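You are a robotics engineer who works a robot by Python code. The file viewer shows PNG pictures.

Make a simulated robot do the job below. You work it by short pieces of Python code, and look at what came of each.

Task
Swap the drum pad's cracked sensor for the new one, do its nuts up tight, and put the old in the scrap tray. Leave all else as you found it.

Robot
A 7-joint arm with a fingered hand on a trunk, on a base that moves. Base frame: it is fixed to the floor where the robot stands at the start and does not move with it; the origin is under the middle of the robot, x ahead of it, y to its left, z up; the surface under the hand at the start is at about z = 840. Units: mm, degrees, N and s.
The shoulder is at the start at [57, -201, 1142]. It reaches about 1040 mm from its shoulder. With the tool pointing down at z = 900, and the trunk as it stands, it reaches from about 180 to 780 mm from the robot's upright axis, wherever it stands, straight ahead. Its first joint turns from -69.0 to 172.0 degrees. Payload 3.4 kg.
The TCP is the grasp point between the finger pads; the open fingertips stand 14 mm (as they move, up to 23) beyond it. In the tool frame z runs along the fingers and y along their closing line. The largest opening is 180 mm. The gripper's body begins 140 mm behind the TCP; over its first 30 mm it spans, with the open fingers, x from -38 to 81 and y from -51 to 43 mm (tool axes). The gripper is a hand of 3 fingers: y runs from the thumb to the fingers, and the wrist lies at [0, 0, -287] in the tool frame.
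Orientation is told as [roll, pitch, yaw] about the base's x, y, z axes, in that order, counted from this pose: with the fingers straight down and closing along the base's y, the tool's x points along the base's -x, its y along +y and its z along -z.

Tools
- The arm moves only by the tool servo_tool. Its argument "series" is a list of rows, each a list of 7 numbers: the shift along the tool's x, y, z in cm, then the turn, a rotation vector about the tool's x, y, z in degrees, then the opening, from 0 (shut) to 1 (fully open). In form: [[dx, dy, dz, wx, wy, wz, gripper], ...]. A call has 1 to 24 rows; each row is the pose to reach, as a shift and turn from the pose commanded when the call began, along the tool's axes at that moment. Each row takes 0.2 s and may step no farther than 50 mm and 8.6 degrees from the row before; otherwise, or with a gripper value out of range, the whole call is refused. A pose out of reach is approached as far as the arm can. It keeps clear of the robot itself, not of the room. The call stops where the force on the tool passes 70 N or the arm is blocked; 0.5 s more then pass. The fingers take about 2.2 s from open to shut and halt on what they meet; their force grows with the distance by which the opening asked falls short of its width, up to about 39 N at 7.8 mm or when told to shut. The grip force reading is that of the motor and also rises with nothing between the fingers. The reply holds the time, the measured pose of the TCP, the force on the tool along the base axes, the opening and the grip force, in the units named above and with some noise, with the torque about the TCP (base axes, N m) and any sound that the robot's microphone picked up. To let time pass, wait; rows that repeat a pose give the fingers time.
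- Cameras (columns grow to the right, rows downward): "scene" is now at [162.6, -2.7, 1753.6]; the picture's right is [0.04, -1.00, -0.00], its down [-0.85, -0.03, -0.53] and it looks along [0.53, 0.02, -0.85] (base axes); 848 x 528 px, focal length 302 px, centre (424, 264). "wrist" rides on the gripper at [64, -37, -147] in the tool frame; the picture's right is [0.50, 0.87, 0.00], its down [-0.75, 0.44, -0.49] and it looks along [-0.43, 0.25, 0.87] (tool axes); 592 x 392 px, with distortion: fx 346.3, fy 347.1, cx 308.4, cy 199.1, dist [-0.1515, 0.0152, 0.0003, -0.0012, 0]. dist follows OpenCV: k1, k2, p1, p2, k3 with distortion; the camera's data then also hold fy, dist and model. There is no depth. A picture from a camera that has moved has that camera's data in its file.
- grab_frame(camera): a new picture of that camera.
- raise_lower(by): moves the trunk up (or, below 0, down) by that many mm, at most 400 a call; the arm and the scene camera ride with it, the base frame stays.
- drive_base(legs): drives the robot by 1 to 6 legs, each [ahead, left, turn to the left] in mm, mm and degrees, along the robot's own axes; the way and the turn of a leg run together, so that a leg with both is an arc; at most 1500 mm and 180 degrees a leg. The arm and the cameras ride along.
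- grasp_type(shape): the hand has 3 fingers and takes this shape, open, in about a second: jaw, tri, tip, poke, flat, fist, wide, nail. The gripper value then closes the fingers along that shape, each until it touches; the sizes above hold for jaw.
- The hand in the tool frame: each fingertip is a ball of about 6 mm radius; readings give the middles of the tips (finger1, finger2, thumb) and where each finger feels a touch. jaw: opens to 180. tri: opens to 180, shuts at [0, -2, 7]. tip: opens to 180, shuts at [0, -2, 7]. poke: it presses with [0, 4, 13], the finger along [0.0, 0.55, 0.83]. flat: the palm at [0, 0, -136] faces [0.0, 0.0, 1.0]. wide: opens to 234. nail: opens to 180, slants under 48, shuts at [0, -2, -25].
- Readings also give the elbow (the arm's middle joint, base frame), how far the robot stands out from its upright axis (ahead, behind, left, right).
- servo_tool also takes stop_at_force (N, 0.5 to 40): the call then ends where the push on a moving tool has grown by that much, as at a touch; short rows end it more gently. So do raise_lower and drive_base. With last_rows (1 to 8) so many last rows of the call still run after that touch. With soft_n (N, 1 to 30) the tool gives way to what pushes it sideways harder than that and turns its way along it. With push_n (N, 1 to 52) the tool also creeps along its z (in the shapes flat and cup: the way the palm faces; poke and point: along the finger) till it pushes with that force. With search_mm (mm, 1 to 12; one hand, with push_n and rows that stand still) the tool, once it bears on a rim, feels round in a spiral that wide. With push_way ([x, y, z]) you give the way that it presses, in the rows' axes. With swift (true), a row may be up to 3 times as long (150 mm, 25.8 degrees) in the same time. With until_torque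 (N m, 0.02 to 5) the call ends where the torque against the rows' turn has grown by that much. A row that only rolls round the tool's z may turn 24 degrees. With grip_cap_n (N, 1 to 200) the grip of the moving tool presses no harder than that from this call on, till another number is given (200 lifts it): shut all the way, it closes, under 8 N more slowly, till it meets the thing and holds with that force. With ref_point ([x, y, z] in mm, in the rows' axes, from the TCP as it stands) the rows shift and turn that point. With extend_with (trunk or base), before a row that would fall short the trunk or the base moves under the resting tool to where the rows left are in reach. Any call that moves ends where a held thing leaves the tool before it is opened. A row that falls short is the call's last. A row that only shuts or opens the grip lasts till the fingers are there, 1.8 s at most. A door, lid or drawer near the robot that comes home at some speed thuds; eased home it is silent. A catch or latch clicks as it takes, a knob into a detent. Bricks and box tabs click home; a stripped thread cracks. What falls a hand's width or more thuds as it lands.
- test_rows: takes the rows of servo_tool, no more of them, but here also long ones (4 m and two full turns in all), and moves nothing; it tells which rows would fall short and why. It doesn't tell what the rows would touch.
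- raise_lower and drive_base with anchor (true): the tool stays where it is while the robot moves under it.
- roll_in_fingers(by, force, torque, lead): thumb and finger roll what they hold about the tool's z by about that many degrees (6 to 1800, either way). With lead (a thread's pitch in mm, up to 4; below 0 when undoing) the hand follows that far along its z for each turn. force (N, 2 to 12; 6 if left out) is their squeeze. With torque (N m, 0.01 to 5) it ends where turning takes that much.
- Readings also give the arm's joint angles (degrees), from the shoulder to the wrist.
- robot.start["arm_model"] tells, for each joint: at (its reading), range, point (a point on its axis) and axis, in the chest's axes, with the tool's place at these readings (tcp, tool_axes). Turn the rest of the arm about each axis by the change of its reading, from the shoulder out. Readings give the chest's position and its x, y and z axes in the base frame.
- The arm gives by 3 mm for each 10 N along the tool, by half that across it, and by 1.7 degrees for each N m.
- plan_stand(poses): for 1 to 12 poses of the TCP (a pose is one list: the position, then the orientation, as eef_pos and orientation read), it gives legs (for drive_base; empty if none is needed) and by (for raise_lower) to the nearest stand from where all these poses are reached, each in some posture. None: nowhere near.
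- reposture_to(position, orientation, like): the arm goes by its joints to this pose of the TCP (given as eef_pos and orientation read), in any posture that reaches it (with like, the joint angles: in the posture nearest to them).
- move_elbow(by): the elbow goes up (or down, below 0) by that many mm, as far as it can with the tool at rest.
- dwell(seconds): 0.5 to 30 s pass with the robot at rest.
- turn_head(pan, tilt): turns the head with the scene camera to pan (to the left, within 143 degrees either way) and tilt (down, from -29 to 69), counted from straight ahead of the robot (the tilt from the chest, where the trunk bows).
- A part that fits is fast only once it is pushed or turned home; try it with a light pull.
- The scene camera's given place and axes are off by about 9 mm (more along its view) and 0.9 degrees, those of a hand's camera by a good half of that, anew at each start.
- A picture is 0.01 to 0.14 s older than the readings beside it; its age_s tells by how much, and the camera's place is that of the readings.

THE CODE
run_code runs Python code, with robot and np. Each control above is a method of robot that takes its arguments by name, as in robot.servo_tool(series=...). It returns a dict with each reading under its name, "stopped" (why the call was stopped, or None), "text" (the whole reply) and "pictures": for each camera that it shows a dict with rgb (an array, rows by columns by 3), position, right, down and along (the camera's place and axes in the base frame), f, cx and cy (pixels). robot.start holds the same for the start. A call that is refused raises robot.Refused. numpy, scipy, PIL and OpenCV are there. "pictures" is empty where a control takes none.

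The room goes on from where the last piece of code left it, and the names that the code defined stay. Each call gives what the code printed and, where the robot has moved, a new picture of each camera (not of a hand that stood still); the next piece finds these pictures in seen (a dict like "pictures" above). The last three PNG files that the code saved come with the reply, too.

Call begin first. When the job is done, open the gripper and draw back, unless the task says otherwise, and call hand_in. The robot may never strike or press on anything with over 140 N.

Request:
begin()

```text
The code runs in /workdir/runs/start0.
time: 0.0
eef_pos: [522.9, -35.2, 1010.9]
orientation: [0.1, 0.0, 0.0]
ft_force: [-0.2, 0.2, 0.1]
ft_torque: [-0.02, -0.01, 0.03]
gripper_width: 179.6
finger_force: 0.1
shape: jaw
fingertips: [[83.0, 48.2, 6.7], [-83.5, 47.9, 6.7], [0.0, -96.7, 6.9]]
joint angles: [96.2, 25.4, -64.4, 91.4, -90.5, 115.2, 155.6]
elbow: [415.5, -339.1, 1149.7]
trunk travel left (down, up): [-250.0, 292.0]
robot x, y, heading: [1.2, -5.0, -0.3]
stands out: [636.0, 255.0, 238.0, 426.0]
chest position: [42.0, -2.8, 1144.1]
chest axes: [[0.9918, 0.0004, -0.1276], [0.0, 1.0, 0.0031], [0.1276, -0.003, 0.9918]]
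head pan, tilt: [2.0, 57.9]
at 0 s; pictures: scene, wrist
```

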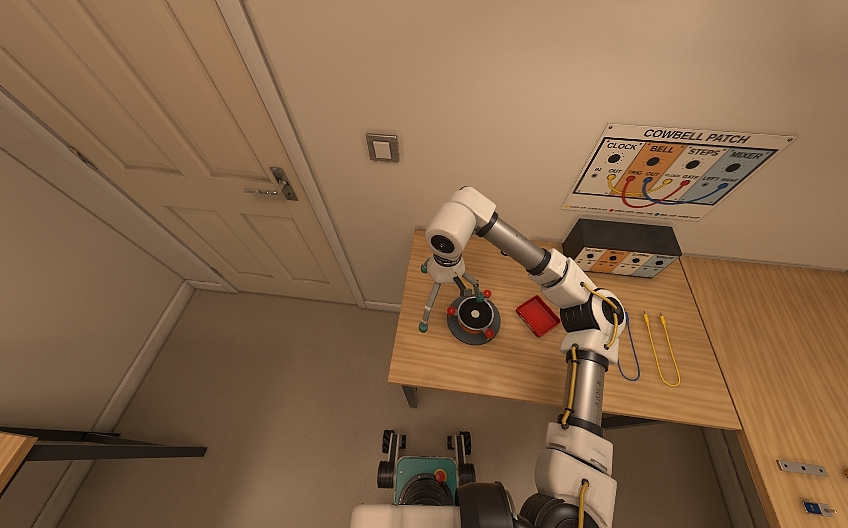

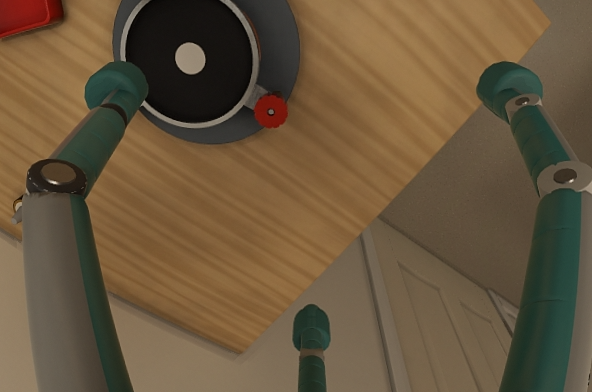

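```python
import cv2, json
from PIL import Image
s=robot.start
for k,v in s.items():
    if k not in('pictures','text'): print(k,v)
for c,p in s['pictures'].items():
    print(c,{k:(v if k!='rgb' else v.shape) for k,v in p.items()})
def crop(p,x0,y0,x1,y1,sc,name):
    im=Image.fromarray(p['rgb'][y0:y1,x0:x1]).resize((int((x1-x0)*sc),int((y1-y0)*sc)),Image.LANCZOS); im.save(name)
crop(s['pictures']['scene'],380,200,720,430,4,'a.png')
```

```text
stopped None
time 0.0
eef_pos [522.9, -35.2, 1010.9]
orientation [0.1, 0.0, 0.0]
ft_force [-0.2, 0.2, 0.1]
ft_torque [-0.02, -0.01, 0.03]
gripper_width 179.6
finger_force 0.1
shape jaw
fingertips [[83.0, 48.2, 6.7], [-83.5, 47.9, 6.7], [0.0, -96.7, 6.9]]
joint angles [96.2, 25.4, -64.4, 91.4, -90.5, 115.2, 155.6]
elbow [415.5, -339.1, 1149.7]
trunk travel left (down, up) [-250.0, 292.0]
robot x, y, heading [1.2, -5.0, -0.3]
stands out [636.0, 255.0, 238.0, 426.0]
chest position [42.0, -2.8, 1144.1]
chest axes [[0.9918, 0.0004, -0.1276], [0.0, 1.0, 0.0031], [0.1276, -0.003, 0.9918]]
head pan, tilt [2.0, 57.9]
arm_model {'at': [96.19, 25.39, -64.43, 91.39, -90.5, 115.23, 155.65], 'range': [[-66.0, 170.0], [-23.0, 147.0], [-147.0, 147.0], [2.0, 144.0], [-164.0, 164.0], [-115.0, 115.0], [-172.0, 172.0]], 'point': [[15.2, -122.5, 0.6], [15.2, -197.5, 0.8], [118.8, -247.0, 12.6], [371.4, -336.3, 55.3], [436.2, -255.5, 112.0], [452.3, -28.5, 216.8], [459.5, -28.8, 162.3]], 'axis': [[-0.0004, -1.0, 0.003], [0.1119, -0.0031, -0.9937], [0.8976, -0.4288, 0.1024], [-0.285, -0.3871, 0.8768], [0.3146, 0.8264, 0.4671], [-0.9029, 0.4123, -0.1213], [0.1308, -0.0052, -0.9914]], 'slides': [False, False, False, False, False, False, False], 'tcp': [489.8, -30.0, -67.9], 'tool_axes': [[-0.9914, 0.0, -0.1308], [0.0007, 1.0, -0.0052], [0.1308, -0.0052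, -0.9914]]}
scene {'position': array([ 162.6,   -2.7, 1753.6]), 'right': array([ 0.0354, -0.9994, -0.0032]), 'down': array([-0.8485, -0.0284, -0.5284]), 'along': array([ 0.528 ,  0.0215, -0.849 ]), 'f': 302.2, 'cx': 424.0, 'cy': 264.0, 'age_s': 0.069, 'rgb': (528, 848, 3)}
wrist {'position': array([ 459.6,  -72.1, 1157.4]), 'right': array([-5.005e-01,  8.657e-01,  7.000e-04]), 'down': array([0.7544, 0.4358, 0.4908]), 'along': array([ 0.4246,  0.2462, -0.8713]), 'f': 346.3, 'cx': 308.4, 'cy': 199.1, 'fy': 347.1, 'dist': array([-0.1515,  0.0152,  0.0003, -0.0012,  0.    ]), 'model': 'radial', 'age_s': 0.093, 'rgb': (392, 592, 3)}
at 0 s; pictures: a.png
```

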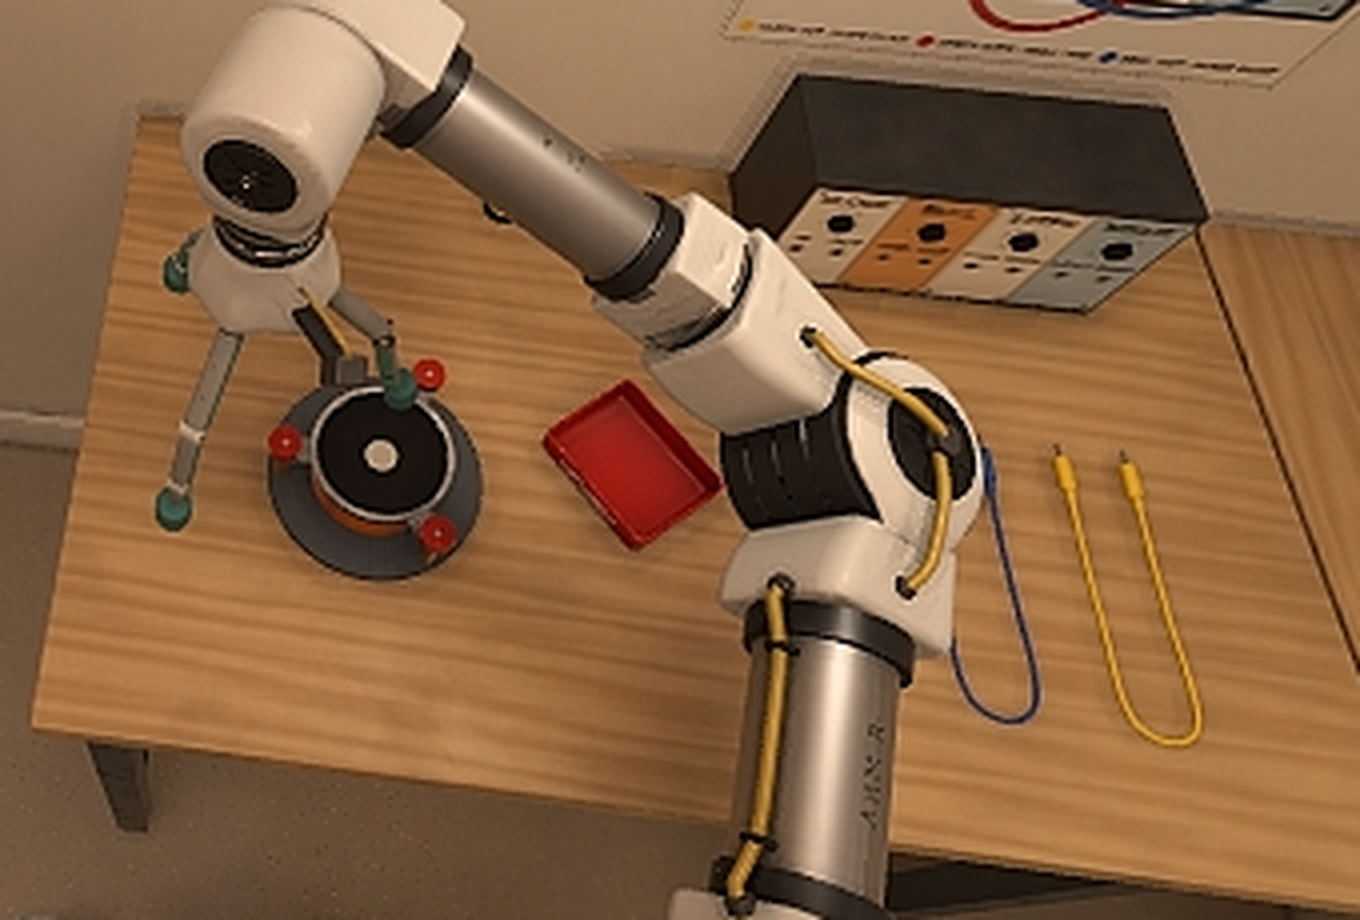

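```python
from scipy.spatial.transform import Rotation as Rot
np.set_printoptions(precision=2,suppress=True,linewidth=150)
R0=np.diag([-1.,1,-1])
def o2R(o): return Rot.from_euler('xyz',o,degrees=True).as_matrix()@R0
def R2o(R): return Rot.from_matrix(R@R0.T).as_euler('xyz',degrees=True)
def ray(p,u,v):
    if 'dist' in p:
        K=np.array([[p['f'],0,p['cx']],[0,p['fy'],p['cy']],[0,0,1]])
        x,y=cv2.undistortPointsIter(np.array([[[u,v]]],float),K,np.array(p['dist'],float),None,None,(3,50,1e-9))[0,0]
    else: x=(u-p['cx'])/p['f']; y=(v-p['cy'])/p['f']
    d=x*np.array(p['right'])+y*np.array(p['down'])+np.array(p['along'])
    return np.array(p['position'],float),d/np.linalg.norm(d)
def bp(p,u,v,z):
    o,d=ray(p,u,v); return o+d*(z-o[2])/d[2]
def proj(p,X):
    d=np.array(X,float)-p['position']; x=d@p['right']/(d@p['along']); y=d@p['down']/(d@p['along'])
    if 'dist' in p:
        k1,k2,p1,p2,k3=p['dist']; r=x*x+y*y; f=1+k1*r+k2*r*r+k3*r**3
        x,y=x*f+2*p1*x*y+p2*(r+2*x*x),y*f+p1*(r+2*y*y)+2*p2*x*y
    return np.array([p['cx']+p['f']*x,p['cy']+p.get('fy',p['f'])*y])
def tri(obs):
    A=np.zeros((3,3));b=np.zeros(3)
    for p,u,v in obs:
        o,d=ray(p,u,v); M=np.eye(3)-np.outer(d,d); A+=M;b+=M@o
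    X=np.linalg.solve(A,b)
    return X,[np.round(proj(p,X)-[u,v],1).tolist() for p,u,v in obs]
S0=s['pictures']['scene'];W0=s['pictures']['wrist']
print(tri([(S0,451,310.7),(W0,271,111)]))
print(tri([(S0,475,313.7),(W0,190,58)]))
print(tri([(S0,388,381),(W0,550,22)]))
print(tri([(S0,415,229.5),(W0,243,353)]))
for n,uv in dict(tray=(538,316),dark=(504,252),n2=(487.5,293.5),n3=(489.5,333.7)).items(): print(n,bp(S0,*uv,840),bp(S0,*uv,910))
last=s
def show(r):
    print({k:r[k] for k in('stopped','time','eef_pos','orientation','ft_force','ft_torque','gripper_width','finger_force') if k in r})
```

```text
(array([527.67, -65.21, 910.41]), [[-1.0, -0.9], [-2.0, -5.1]])
(array([ 541.44, -146.05,  850.15]), [[-1.0, 0.5], [-4.0, -0.1]])
(array([336.89, 114.82, 834.6 ]), [[-1.4, -1.5], [-1.5, -6.1]])
(array([879.45,  60.8 , 846.38]), [[-0.2, 0.2], [-0.7, 0.2]])
tray [ 546.39 -352.55  840.  ] [ 516.98 -325.75  910.  ]
dark [ 792.04 -269.37  840.  ] [ 743.82 -248.94  910.  ]
n2 [ 621.41 -196.59  840.  ] [ 586.26 -181.74  910.  ]
n3 [ 482.29 -192.33  840.  ] [ 457.8 -177.8  910. ]
at 0 s; pictures: none, as the robot has not moved
```

```python
cur={'r':s,'g':1.0,'cmdP':np.array(s['eef_pos'],float),'cmdR':o2R(s['orientation'])}
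def upd(r):
    cur['r']=r; return r
def pose():
    r=cur['r']; return np.array(r['eef_pos'],float),o2R(r['orientation'])
def rows_to(P,R,g,step=30,astep=7,P0=None,Rs=None,hold=0):
    if P0 is None: P0,Rs=pose()
    d=Rs.T@(np.array(P,float)-P0); w=Rot.from_matrix(Rs.T@R).as_rotvec(degrees=True)
    n=int(max(1,np.ceil(np.linalg.norm(d)/step),np.ceil(np.linalg.norm(w)/astep)))
    rows=[[*(d*(i/n)/10),*(w*i/n),g] for i in range(1,n+1)]
    rows+= [rows[-1]]*hold
    return [[float(x) for x in r] for r in rows]
def goto(P=None,o=None,g=None,step=30,astep=7,R=None,hold=0,verbose=True,**kw):
    P0,Rs=pose()
    if P is None: P=P0
    if R is None: R=Rs if o is None else o2R(o)
    if g is None: g=cur['g']
    cur['g']=g
    for it in range(6):
        rows=rows_to(P,R,g,step,astep,hold=hold)
        r=upd(robot.servo_tool(series=rows[:24],**kw))
        if len(rows)<=24 or r['stopped']: break
    if verbose: show(r)
    return r
def rel(d,**kw):
    P0,Rs=pose(); return goto(P0+np.array(d,float),**kw)
def snap(c='wrist'):
    r=robot.grab_frame(camera=c); return r['pictures'][c]
def save(p,name,sc=2,box=None):
    h,w=p['rgb'].shape[:2]
    if box is None: box=(0,0,w,h)
    crop(p,*box,sc,name)
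r=goto([480,-170,1010],[0,0,0]); print(r['text'])
W1=r['pictures']['wrist']; save(W1,'a.png')
```

```text
{'stopped': None, 'time': 2.4, 'eef_pos': [475.6, -171.8, 1010.4], 'orientation': [0.1, 0.1, 0.0], 'ft_force': [0.0, 0.2, 0.5], 'ft_torque': [0.0, -0.02, 0.02], 'gripper_width': 179.6, 'finger_force': 0.1}
time: 2.4
eef_pos: [475.6, -171.8, 1010.4]
orientation: [0.1, 0.1, 0.0]
ft_force: [0.0, 0.2, 0.5]
ft_torque: [0.0, -0.02, 0.02]
gripper_width: 179.6
finger_force: 0.1
shape: jaw
fingertips: [[83.0, 48.2, 6.7], [-83.5, 47.9, 6.7], [0.0, -96.7, 6.9]]
joint angles: [115.0, 50.2, -86.1, 106.1, -74.6, 103.1, 148.1]
elbow: [318.6, -475.8, 1211.0]
joints allow a turn about the tool's z of: [20.0, -320.0]
trunk travel left (down, up): [-250.0, 292.0]
robot x, y, heading: [1.2, -5.0, -0.3]
stands out: [584.0, 255.0, 238.0, 555.0]
chest position: [45.8, -4.3, 1131.9]
chest axes: [[0.99, 0.0006, -0.1411], [0.0, 1.0, 0.0043], [0.1411, -0.0043, 0.99]]
head pan, tilt: [2.0, 57.9]
Traceback (most recent call last):
  File "code3", line 35, in <module>
    W1=r['pictures']['wrist']; save(W1,'a.png')
       ~~~~~~~~~~~~~^^^^^^^^^
KeyError: 'wrist'
at 2 s; pictures: scene, wrist
```

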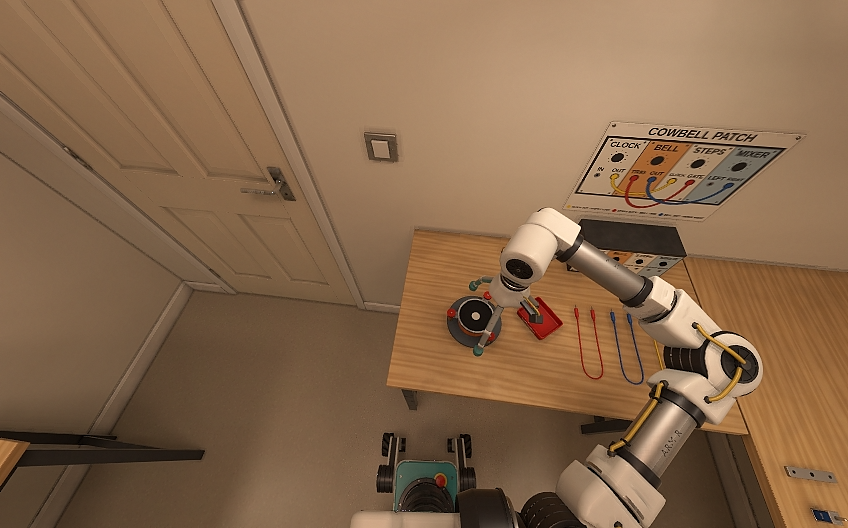

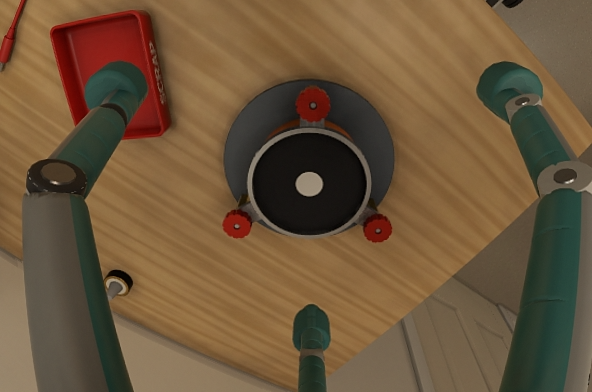

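```python
W1=seen['wrist'];S1=seen['scene']
save(W1,'a.png',5,(200,60,420,260)); save(W1,'b.png',10,(85,250,155,320))
print(tri([(W1,377.5,228.5),(W0,271,111.5)]))
print(tri([(W1,309.5,184),(W0,190,58)]))
print(tri([(W1,377.5,228.5),(W0,271,111.5),(S0,451,310.7)]))
for uv in [(313,105),(237,226),(377.5,228.5),(309.5,184)]: print(bp(W1,*uv,915))
print(bp(W1,118,282,850))
```

```text
(array([535.29, -61.29, 893.19]), [[-0.2, 0.2], [0.3, -0.3]])
(array([ 531.77, -135.68,  881.36]), [[0.0, -0.0], [-0.0, 0.0]])
(array([531.13, -65.42, 901.3 ]), [[0.3, 0.1], [-3.1, -4.8], [-1.1, -0.7]])
[ 462.11 -173.35  915.  ]
[ 581.67 -177.57  915.  ]
[524.76 -73.32 915.  ]
[ 517.08 -144.4   915.  ]
[ 782.99 -267.36  850.  ]
at 2 s; pictures: a.png, b.png
```

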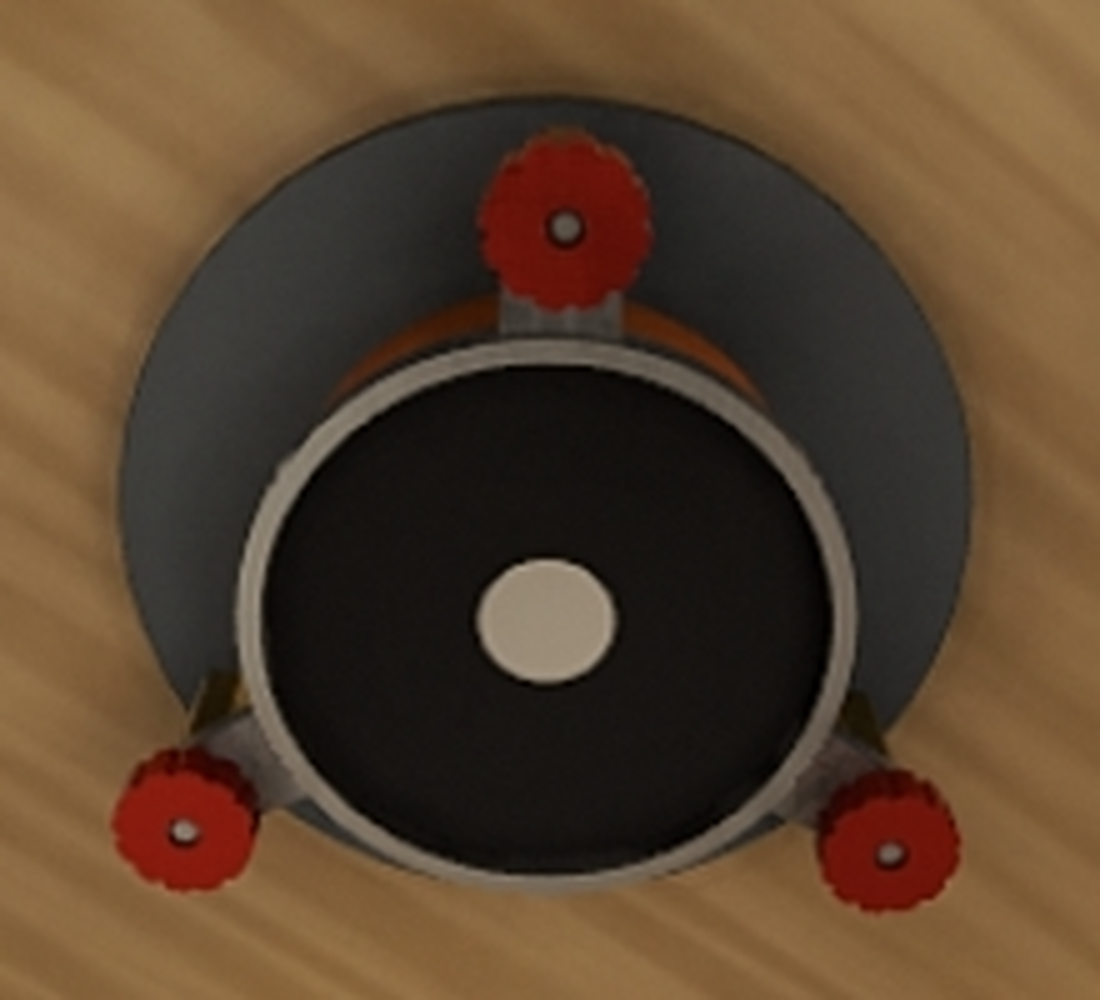

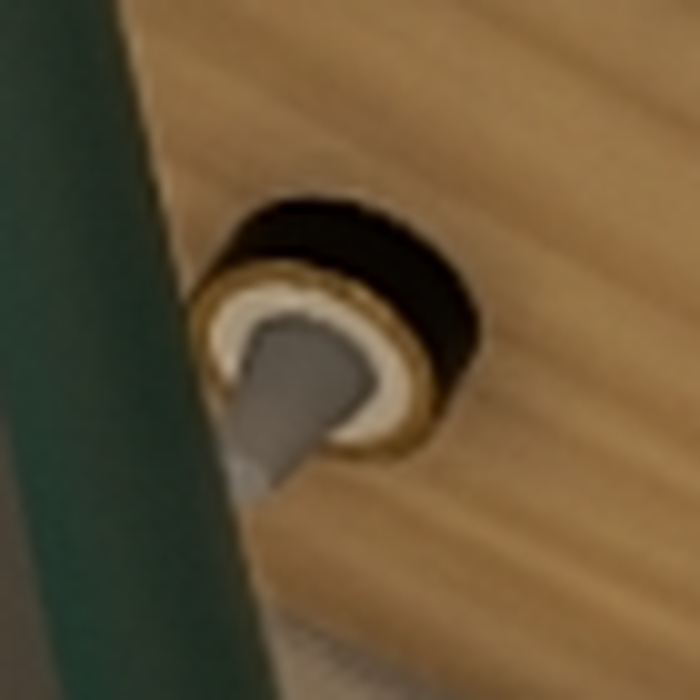

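```python
views=[]
def rec(tag=''):
    robot.dwell(seconds=0.5)
    r=robot.grab_frame(camera='wrist')
    if 'eef_pos' in r: cur['r']={**cur['r'],**{k:v for k,v in r.items() if k!='pictures'}}
    p=dict(r['pictures']['wrist']); p['P'],p['R']=pose(); p['tag']=tag
    views.append(p); return p
r=robot.grab_frame(camera='wrist'); print(r.keys()); print(r['text'])
rec()
C=np.array([530,-138,890.])
def Rz(a): return Rot.from_euler('z',a,degrees=True).as_matrix()
for yaw,off in [(0,(-30,-15,75)),(50,(-30,-15,80)),(100,(-30,-15,80))]:
    r=goto(C+Rz(yaw)@np.array(off),[0,0,yaw]); print(r['joint angles'])
    rec()
def sheet(ps,name,cols=2,sc=1):
    ims=[p['rgb'] for p in ps]
    while len(ims)%cols: ims.append(np.zeros_like(ims[0]))
    im=np.vstack([np.hstack(ims[i:i+cols]) for i in range(0,len(ims),cols)])
    Image.fromarray(im).resize((int(im.shape[1]*sc),int(im.shape[0]*sc)),Image.LANCZOS).save(name)
sheet(views,'a.png',2,1.3)
```

```text
dict_keys(['stopped', 'text', 'taken', 'pictures'])
taken
{'stopped': None, 'time': 3.9, 'eef_pos': [503.5, -151.5, 966.9], 'orientation': [0.1, 0.3, 0.0], 'ft_force': [0.4, 0.3, -1.0], 'ft_torque': [0.02, 0.02, 0.02], 'gripper_width': 179.6, 'finger_force': 0.1}
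[110.8, 46.9, -87.9, 103.1, -78.8, 99.2, 147.3]
{'stopped': None, 'time': 6.7, 'eef_pos': [521.9, -172.4, 969.4], 'orientation': [-0.3, -0.1, 49.9], 'ft_force': [-0.4, 0.2, 0.2], 'ft_torque': [0.01, 0.01, 0.03], 'gripper_width': 179.6, 'finger_force': 0.1}
[110.0, 47.9, -86.3, 100.0, -80.4, 100.9, 93.3]
{'stopped': None, 'time': 9.4, 'eef_pos': [550.6, -164.0, 970.7], 'orientation': [0.0, 0.0, 100.0], 'ft_force': [0.3, -0.8, -0.1], 'ft_torque': [-0.04, 0.0, 0.03], 'gripper_width': 179.6, 'finger_force': 0.0}
[107.6, 44.6, -84.4, 94.1, -82.4, 101.9, 40.7]
at 10 s; pictures: scene, wrist, a.png
```

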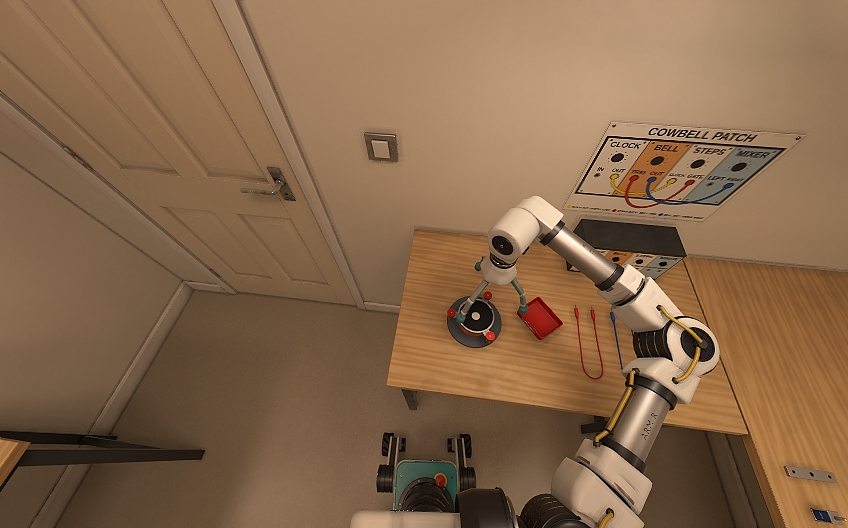

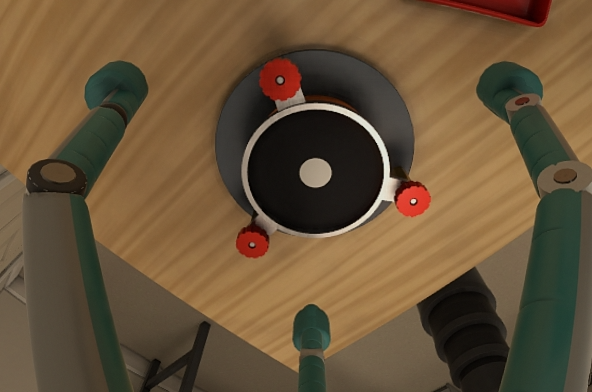

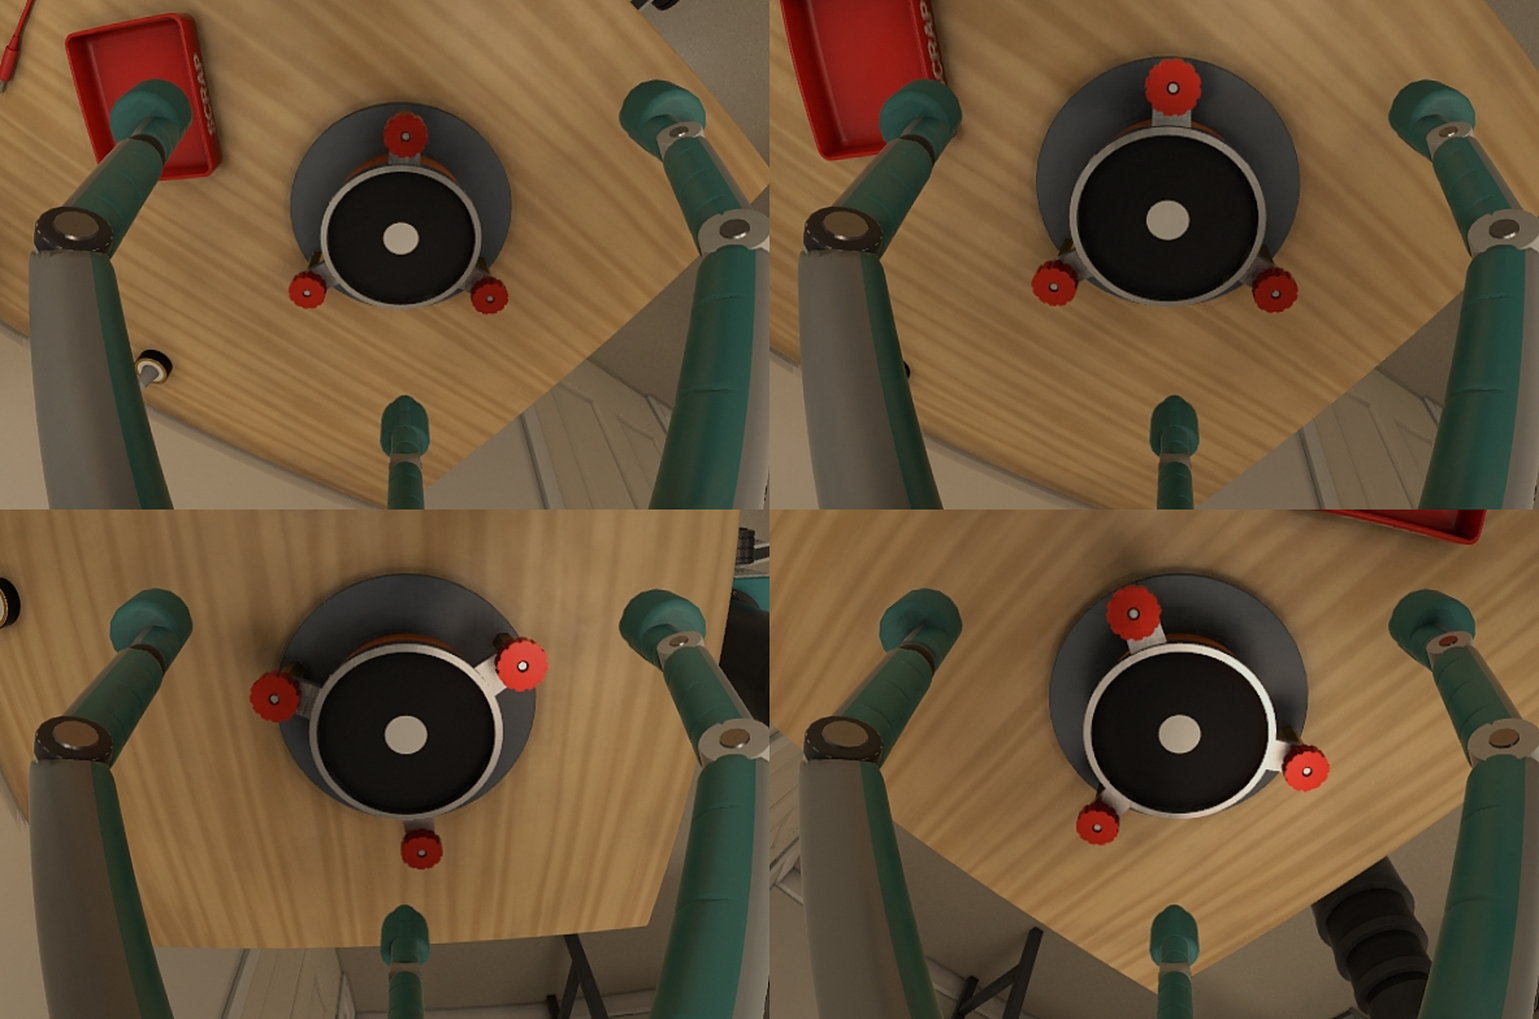

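```python
def settle(t=0.5):
    r=upd(robot.dwell(seconds=t)); return r
def rec(tag=''):
    settle()
    p=dict(robot.grab_frame(camera='wrist')['pictures']['wrist']); p['P'],p['R']=pose(); p['tag']=tag
    views.append(p); return p
settle()
for yaw,off in [(150,(-30,-15,80)),(200,(-10,-5,70)),(250,(-30,-15,70))]:
    r=goto(C+Rz(yaw)@np.array(off),[0,0,yaw]); print(r['joint angles'])
    p=rec(); print(p['P'],C+Rz(yaw)@np.array(off))
sheet(views[4:],'a.png',2,1.3)
```

```text
{'stopped': None, 'time': 12.7, 'eef_pos': [563.5, -140.4, 969.0], 'orientation': [-0.1, 0.1, 150.1], 'ft_force': [-0.1, -0.5, 0.9], 'ft_torque': [-0.02, 0.01, -0.01], 'gripper_width': 179.6, 'finger_force': 0.1}
[105.7, 40.7, -82.0, 91.2, -84.1, 102.8, -8.7]
[ 563.4 -140.5  969.2] [ 563.48 -140.01  970.  ]
{'stopped': None, 'time': 15.3, 'eef_pos': [537.8, -128.7, 961.2], 'orientation': [0.0, 0.2, -160.0], 'ft_force': [0.2, -1.0, 0.1], 'ft_torque': [0.01, -0.01, -0.02], 'gripper_width': 179.6, 'finger_force': 0.0}
[104.0, 41.2, -80.9, 96.4, -84.1, 102.5, -53.8]
[ 538.  -128.6  961.1] [ 537.69 -129.88  960.  ]
{'stopped': None, 'time': 17.9, 'eef_pos': [525.7, -103.9, 959.4], 'orientation': [-0.3, -0.1, -109.8], 'ft_force': [-0.2, -0.4, -0.7], 'ft_torque': [0.01, 0.0, 0.0], 'gripper_width': 179.6, 'finger_force': 0.1}
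[102.9, 38.5, -79.5, 97.5, -84.2, 103.3, -100.2]
[ 525.8 -103.9  959.2] [ 526.17 -104.68  960.  ]
at 18 s; pictures: scene, wrist, a.png
```

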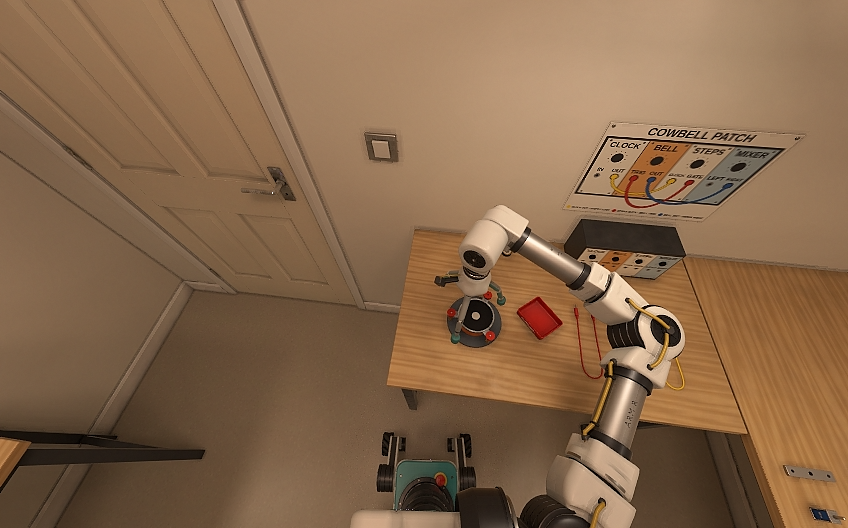

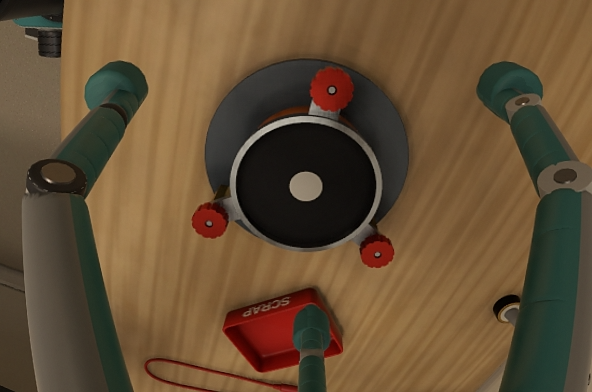

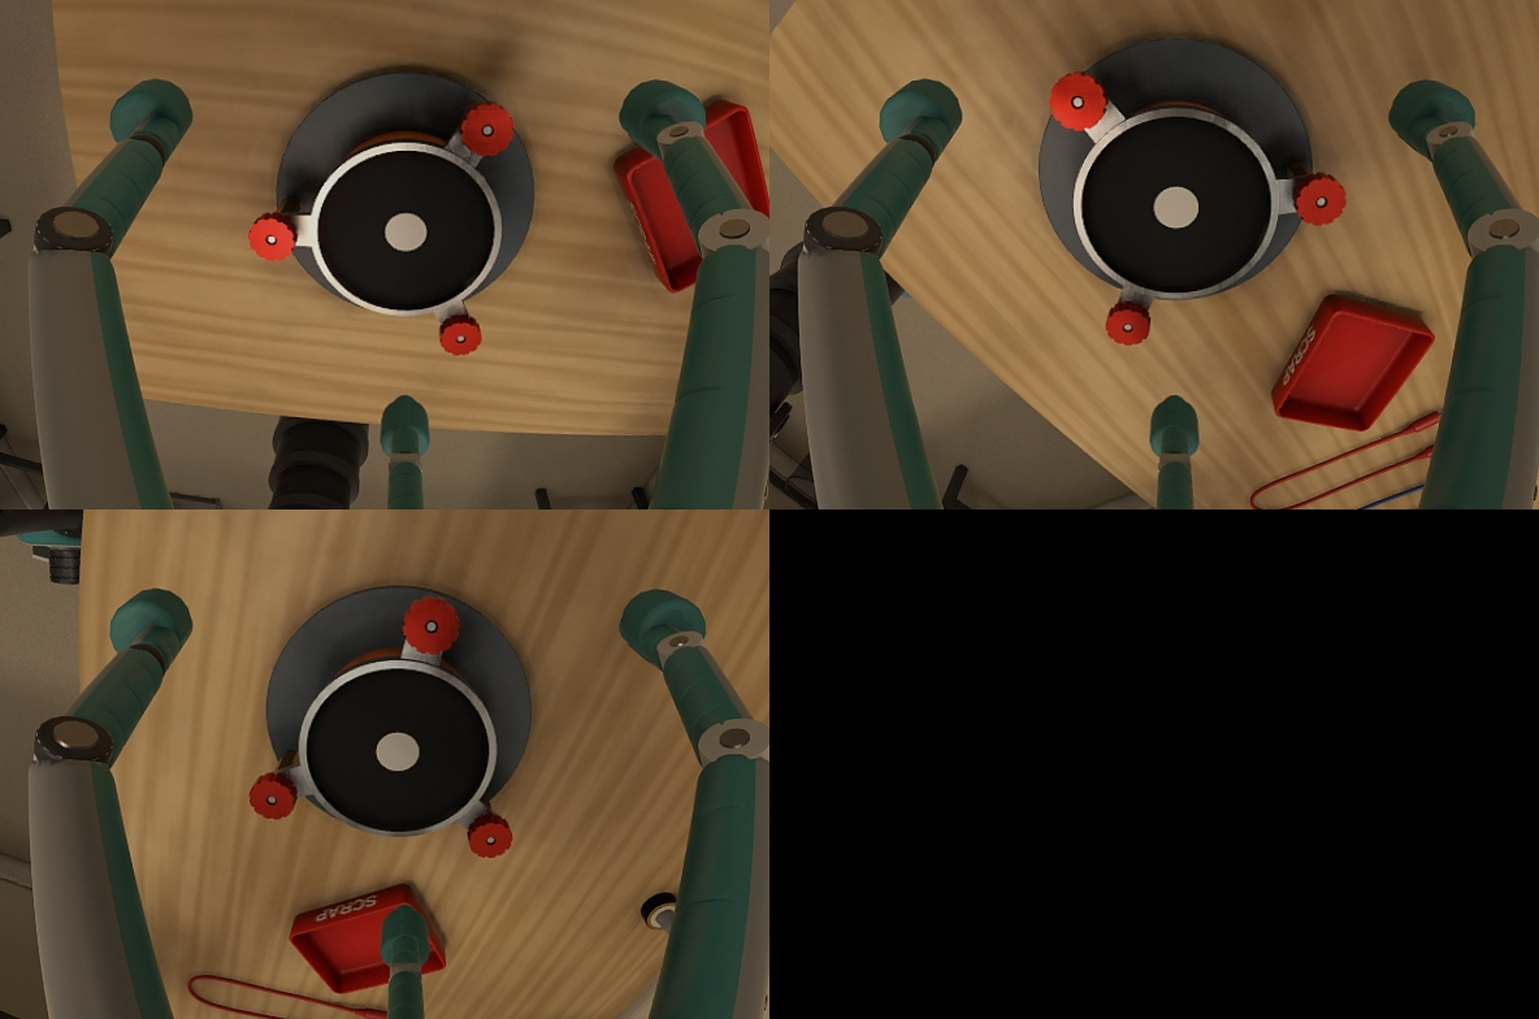

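```python
def tiltR(yaw,t):
    a=np.radians(yaw+30); f=np.array([np.cos(a),np.sin(a),0]); ax=np.cross(f,[0,0,1.])
    return Rot.from_rotvec(ax*np.radians(t)).as_matrix()@o2R([0,0,yaw]),f
goto([540,-150,985],[0,0,150],verbose=False); 
goto([540,-150,985],[0,0,60],verbose=False); settle()
R,f=tiltR(60,35); print(R[:,2])
P=C-f*95+[0,0,70]
print(robot.test_rows(series=rows_to(P,R,1.0))['text'])
r=goto(P,R=R); print(r['joint angles'],r['elbow']); p=rec('tilt')
save(p,'a.png',4,(170,40,470,260))
```

```text
[ 0.    0.57 -0.82]
every row is in reach
fingertips at the last pose, as now bent (base frame): [[446.0, -268.0, 928.0], [529.0, -150.0, 1010.0], [613.0, -268.0, 928.0]]
{'stopped': None, 'time': 27.3, 'eef_pos': [531.5, -232.5, 961.0], 'orientation': [19.2, -29.8, 55.2], 'ft_force': [-0.5, -0.2, 0.2], 'ft_torque': [0.01, -0.01, -0.03], 'gripper_width': 179.6, 'finger_force': 0.0}
[91.6, 70.4, -76.9, 94.4, -60.0, 82.9, 53.6] [220.2, -551.8, 1123.4]
at 28 s; pictures: scene, wrist, a.png
```

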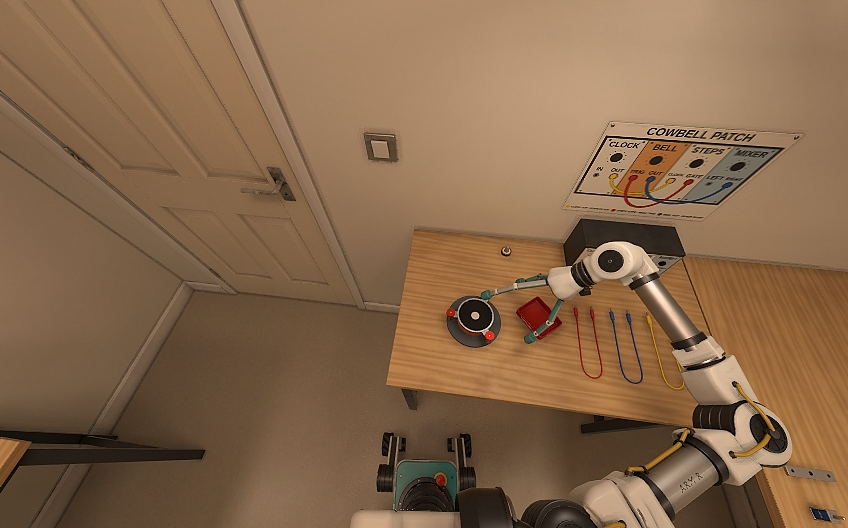

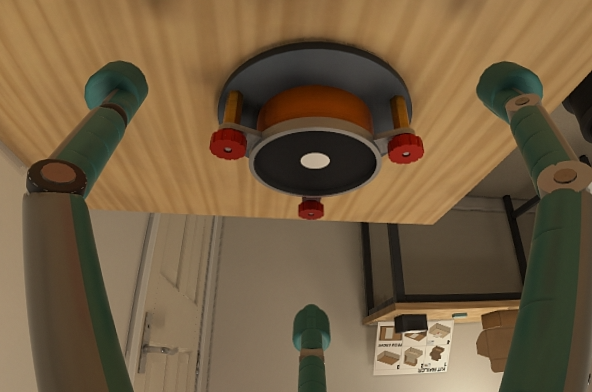

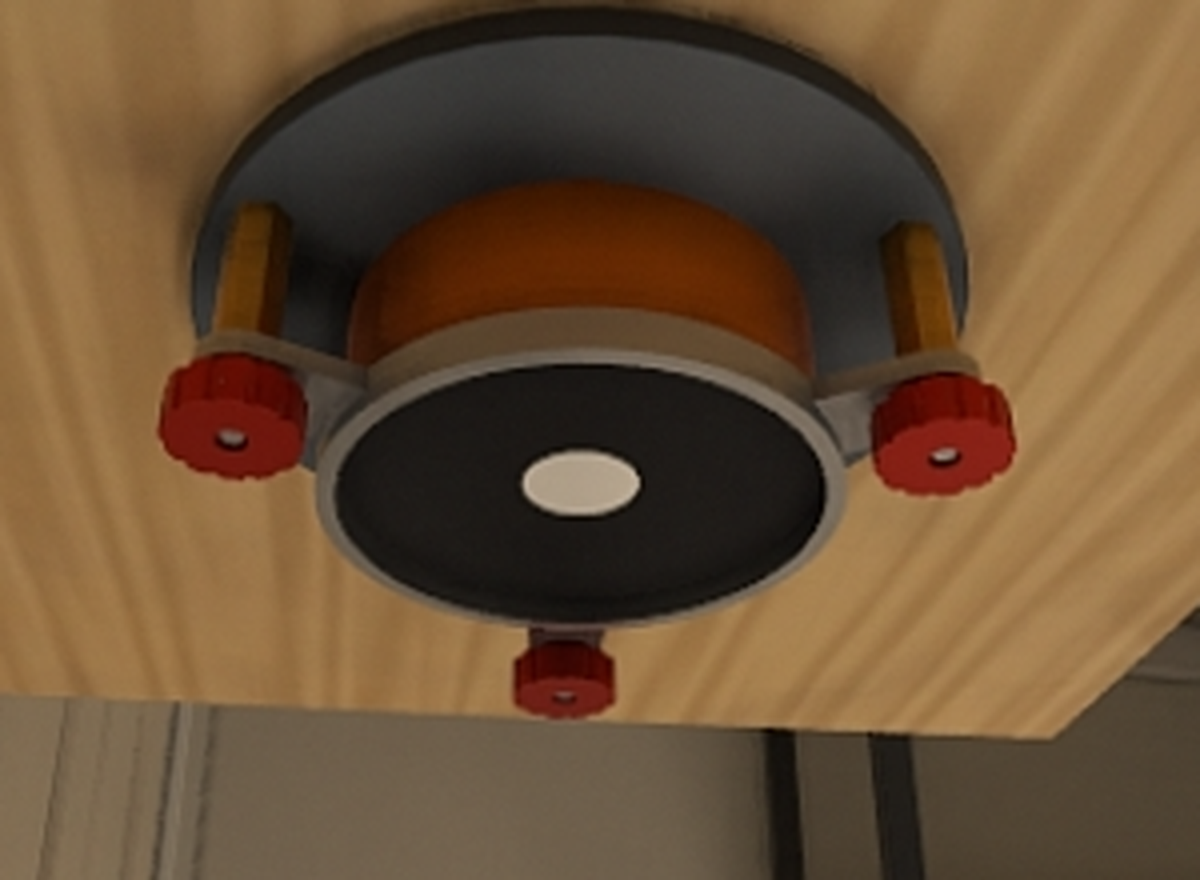

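```python
goto([530,-180,1000],[0,0,60],verbose=False); settle()
R,f=tiltR(60,-25); P=C+f*25+[0,0,95]
print(robot.test_rows(series=rows_to(P,R,1.0))['text'])
r=goto(P,R=R); print(r['joint angles'],r['elbow']); p=rec('tilt')
goto([530,-160,1000],[0,0,20],verbose=False); settle()
R,f=tiltR(10,25); P=C-f*75+[0,0,80]
print(robot.test_rows(series=rows_to(P,R,1.0))['text'])
r=goto(P,R=R); print(r['joint angles'],r['elbow']); p=rec('tilt')
sheet(views[-2:],'a.png',2,1.3)
```

```text
every row is in reach
fingertips at the last pose, as now bent (base frame): [[447.0, -161.0, 999.0], [530.0, -31.0, 938.0], [613.0, -161.0, 999.0]]
{'stopped': None, 'time': 33.2, 'eef_pos': [528.8, -112.6, 984.1], 'orientation': [-13.1, 21.4, 57.7], 'ft_force': [-0.6, -0.2, -0.2], 'ft_torque': [-0.03, -0.01, 0.01], 'gripper_width': 179.6, 'finger_force': 0.1}
[125.9, 22.2, -108.2, 90.4, -76.4, 105.6, 91.6] [394.3, -317.8, 1287.1]
every row is in reach
fingertips at the last pose, as now bent (base frame): [[390.0, -147.0, 944.0], [543.0, -126.0, 1005.0], [496.0, -274.0, 945.0]]
{'stopped': None, 'time': 38.5, 'eef_pos': [474.5, -184.2, 969.1], 'orientation': [12.7, -21.5, 7.9], 'ft_force': [-0.4, 0.5, -0.2], 'ft_torque': [-0.02, -0.02, 0.0], 'gripper_width': 179.6, 'finger_force': 0.0}
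[130.0, 72.1, -106.9, 125.6, -80.5, 71.5, 133.1] [191.1, -554.8, 1198.0]
at 39 s; pictures: scene, wrist, a.png
```

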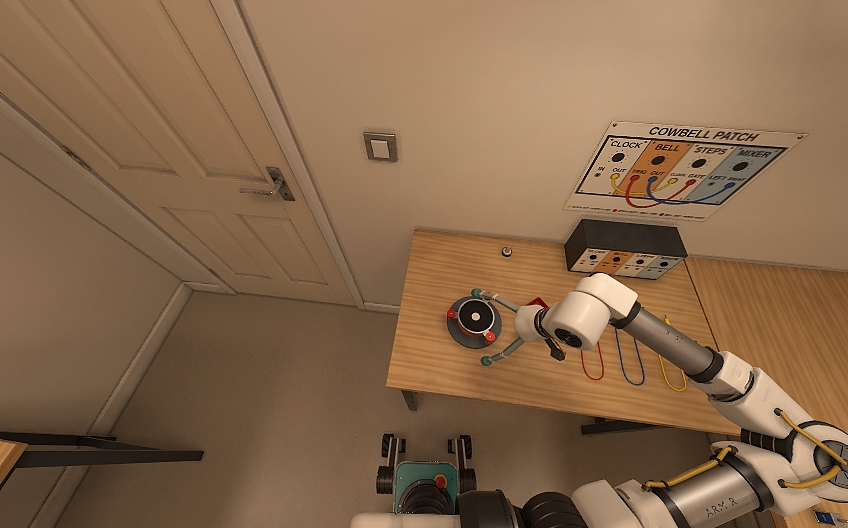

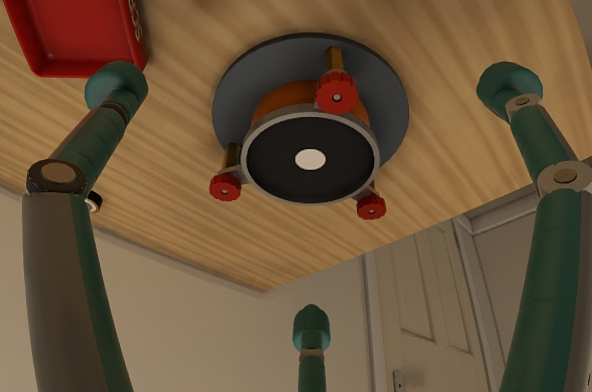

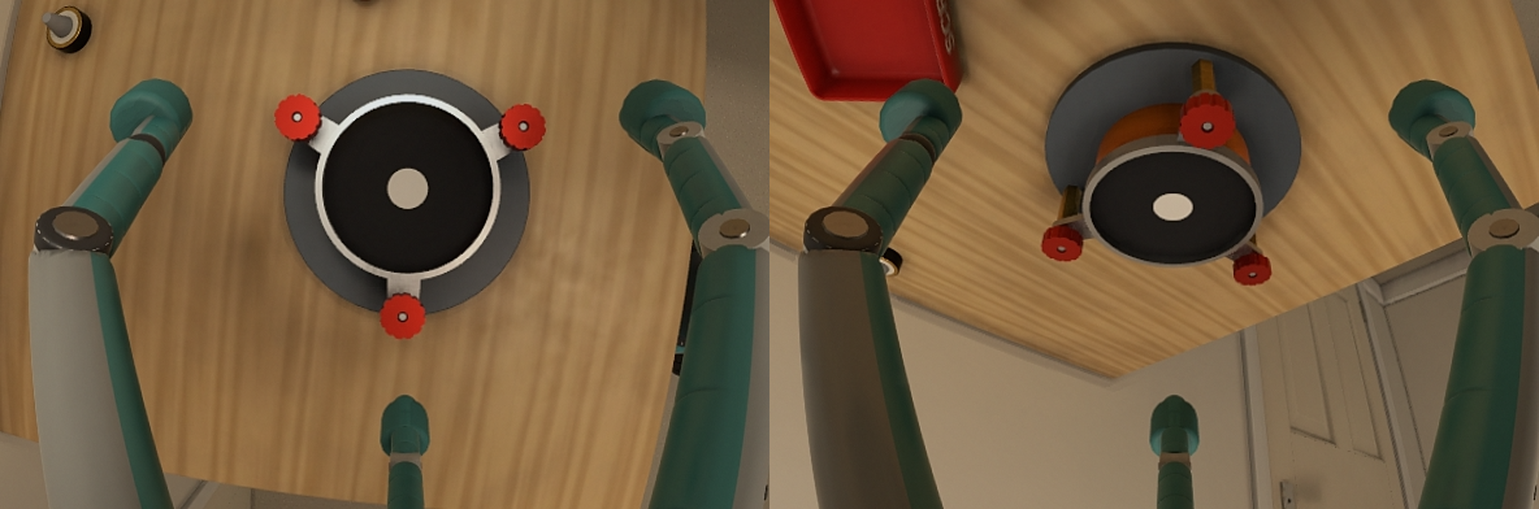

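```python
from scipy.optimize import least_squares
from scipy import ndimage as ndi
goto([520,-150,1000],[0,0,40],verbose=False); settle()
def blob(p,uv,rad,th=None):
    # bright, greyish blob near uv
    im=p['rgb'].astype(float); g=im[...,1:].mean(2)
    u,v=int(round(uv[0])),int(round(uv[1])); sub=g[v-rad:v+rad+1,u-rad:u+rad+1]
    lo=np.percentile(sub,30); hi=sub.max(); t=(lo+hi)/2
    lab,n=ndi.label(sub>t); 
    cs=ndi.center_of_mass(sub>t,lab,range(1,n+1)); k=np.argmin([np.hypot(c[0]-rad,c[1]-rad) for c in cs])+1
    m=ndi.binary_dilation(lab==k); w=np.clip((sub-lo)/(np.median(sub[lab==k])-lo),0,1)*m
    c=ndi.center_of_mass(w); return np.array([u-rad+c[1],v-rad+c[0]])
def nuts(p):
    im=p['rgb'].astype(float); m=(im[...,0]>2.8*im[...,1])&(im[...,0]>50)&(im[...,2]>0.45*im[...,1])
    f=ndi.binary_fill_holes(m); lab,n=ndi.label(f&~m); out=[]
    for k in range(1,n+1):
        a=(lab==k).sum()
        if 8<a<200: c=ndi.center_of_mass(lab==k); out.append((c[1],c[0]))
    return out
X0=np.array([[535,-61,893],[475,-172,893],[594,-172,893],[532,-136,882.]])
obs=[]
for i,p in enumerate(views):
    ns=np.array(nuts(p))
    for j in range(4):
        q=proj(p,X0[j])
        if j<3:
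            d=np.linalg.norm(ns-q,axis=1)
            if d.min()>25: print('miss',i,j); continue
            uv=blob(p,ns[d.argmin()],5)
        else: uv=blob(p,blob(p,q,28),24)
        obs.append((i,j,uv))
def corr(p,x):
    Rc=np.array([p['right'],p['down'],p['along']]).T
    U,_,Vt=np.linalg.svd(Rc);Rc=U@Vt
    q=dict(p); q['position']=np.array(p['position'])+Rc@x[:3]; R2=Rc@Rot.from_rotvec(x[3:6],degrees=True).as_matrix()
    q['right'],q['down'],q['along']=R2.T; return q
def res(x):
    X=x[6:].reshape(-1,3); ps=[corr(p,x) for p in views]
    return np.concatenate([proj(ps[i],X[j])-uv for i,j,uv in obs]+[x[:3]/20,x[3:6]/2])
sol=least_squares(res,np.r_[np.zeros(6),X0.ravel()],loss='soft_l1',f_scale=0.7)
HE=sol.x[:6]; XX=sol.x[6:].reshape(-1,3); print(HE);print(XX); rr=res(sol.x)[:-6].reshape(-1,2); print(np.sqrt((rr**2).mean()))
for (i,j,uv),e in zip(obs,rr): print(i,j,uv,e)
print(np.sqrt(np.diag(np.linalg.inv(sol.jac.T@sol.jac)))*0.5)
print([np.linalg.norm((XX[j]-XX[3])[:2]) for j in range(3)],XX[:3].mean(0))
```

```text
miss 5 2
[-2.55 -1.75 -2.89  0.3   0.09 -0.98]
[[ 529.93  -67.69  900.34]
 [ 463.99 -176.48  900.65]
 [ 591.08 -179.08  900.42]
 [ 528.18 -141.11  885.41]]
0.9877323231168973
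0 0 [376.48 229.22] [-0.48 -0.22]
0 1 [310.87 109.34] [-0.06 -5.23]
0 2 [235.7  224.85] [-0.23 -0.51]
0 3 [307.98 183.02] [-0.4  -0.49]
1 0 [389.03 225.51] [-0.35  0.13]
1 1 [310.06  67.27] [-1.21 -0.4 ]
1 2 [218.36 220.11] [-0.63  0.14]
1 3 [305.91 168.92] [-0.58 -0.05]
2 0 [323.98 263.56] [ 0.59 -0.14]
2 1 [401.59 119.83] [0.68 0.05]
2 2 [210.68 145.31] [ 0.71 -0.36]
2 3 [311.92 172.94] [ 0.77 -0.05]
3 0 [251.81 244.08] [ 0.24 -0.63]
3 1 [412.93 200.74] [-0.06 -0.38]
3 2 [279.71  79.77] [-0.25 -0.21]
3 3 [315.26 172.41] [ 0.   -0.23]
4 0 [208.53 183.84] [0.99 1.38]
4 1 [354.02 259.99] [0.57 1.33]
4 2 [374.62  99.86] [0.08 1.96]
4 3 [311.62 178.14] [0.75 1.79]
5 0 [236.71  78.2 ] [-0.44 -2.28]
5 1 [275.23 251.29] [-0.07 -1.6 ]
5 3 [312.39 159.17] [-0.18 -1.56]
6 0 [331.44  89.64] [0.15 0.08]
6 1 [208.75 222.86] [0.43 0.08]
6 2 [376.98 253.8 ] [0.37 0.07]
6 3 [305.32 186.  ] [0.4  0.18]
7 0 [310.65 213.12] [-0.2   0.52]
7 1 [405.64 153.1 ] [-1.23  1.61]
7 2 [227.45 148.65] [-0.85  0.46]
7 3 [314.71 160.32] [-0.51  0.71]
8 0 [309.36 243.54] [-0.77  0.14]
8 1 [402.08  97.01] [-0.81  0.45]
8 2 [228.28  89.81] [-0.61  0.65]
8 3 [313.17 144.75] [-0.52  0.38]
9 0 [371.14 210.66] [1.6  0.03]
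9 1 [336.48  96.68] [ 0.9 -0. ]
9 2 [224.21 190.85] [ 1.87 -0.62]
9 3 [309.9  158.92] [ 1.64 -0.25]
[0.93 0.95 2.65 0.21 0.22 0.34 0.47 0.69 0.54 0.76 0.56 0.48 0.66 0.64 0.5  0.18 0.19 0.48]
[np.float64(73.44362379313586), np.float64(73.28591284021475), np.float64(73.47679265380943)] [ 528.33 -141.08  900.47]
at 41 s; pictures: scene, wrist
```

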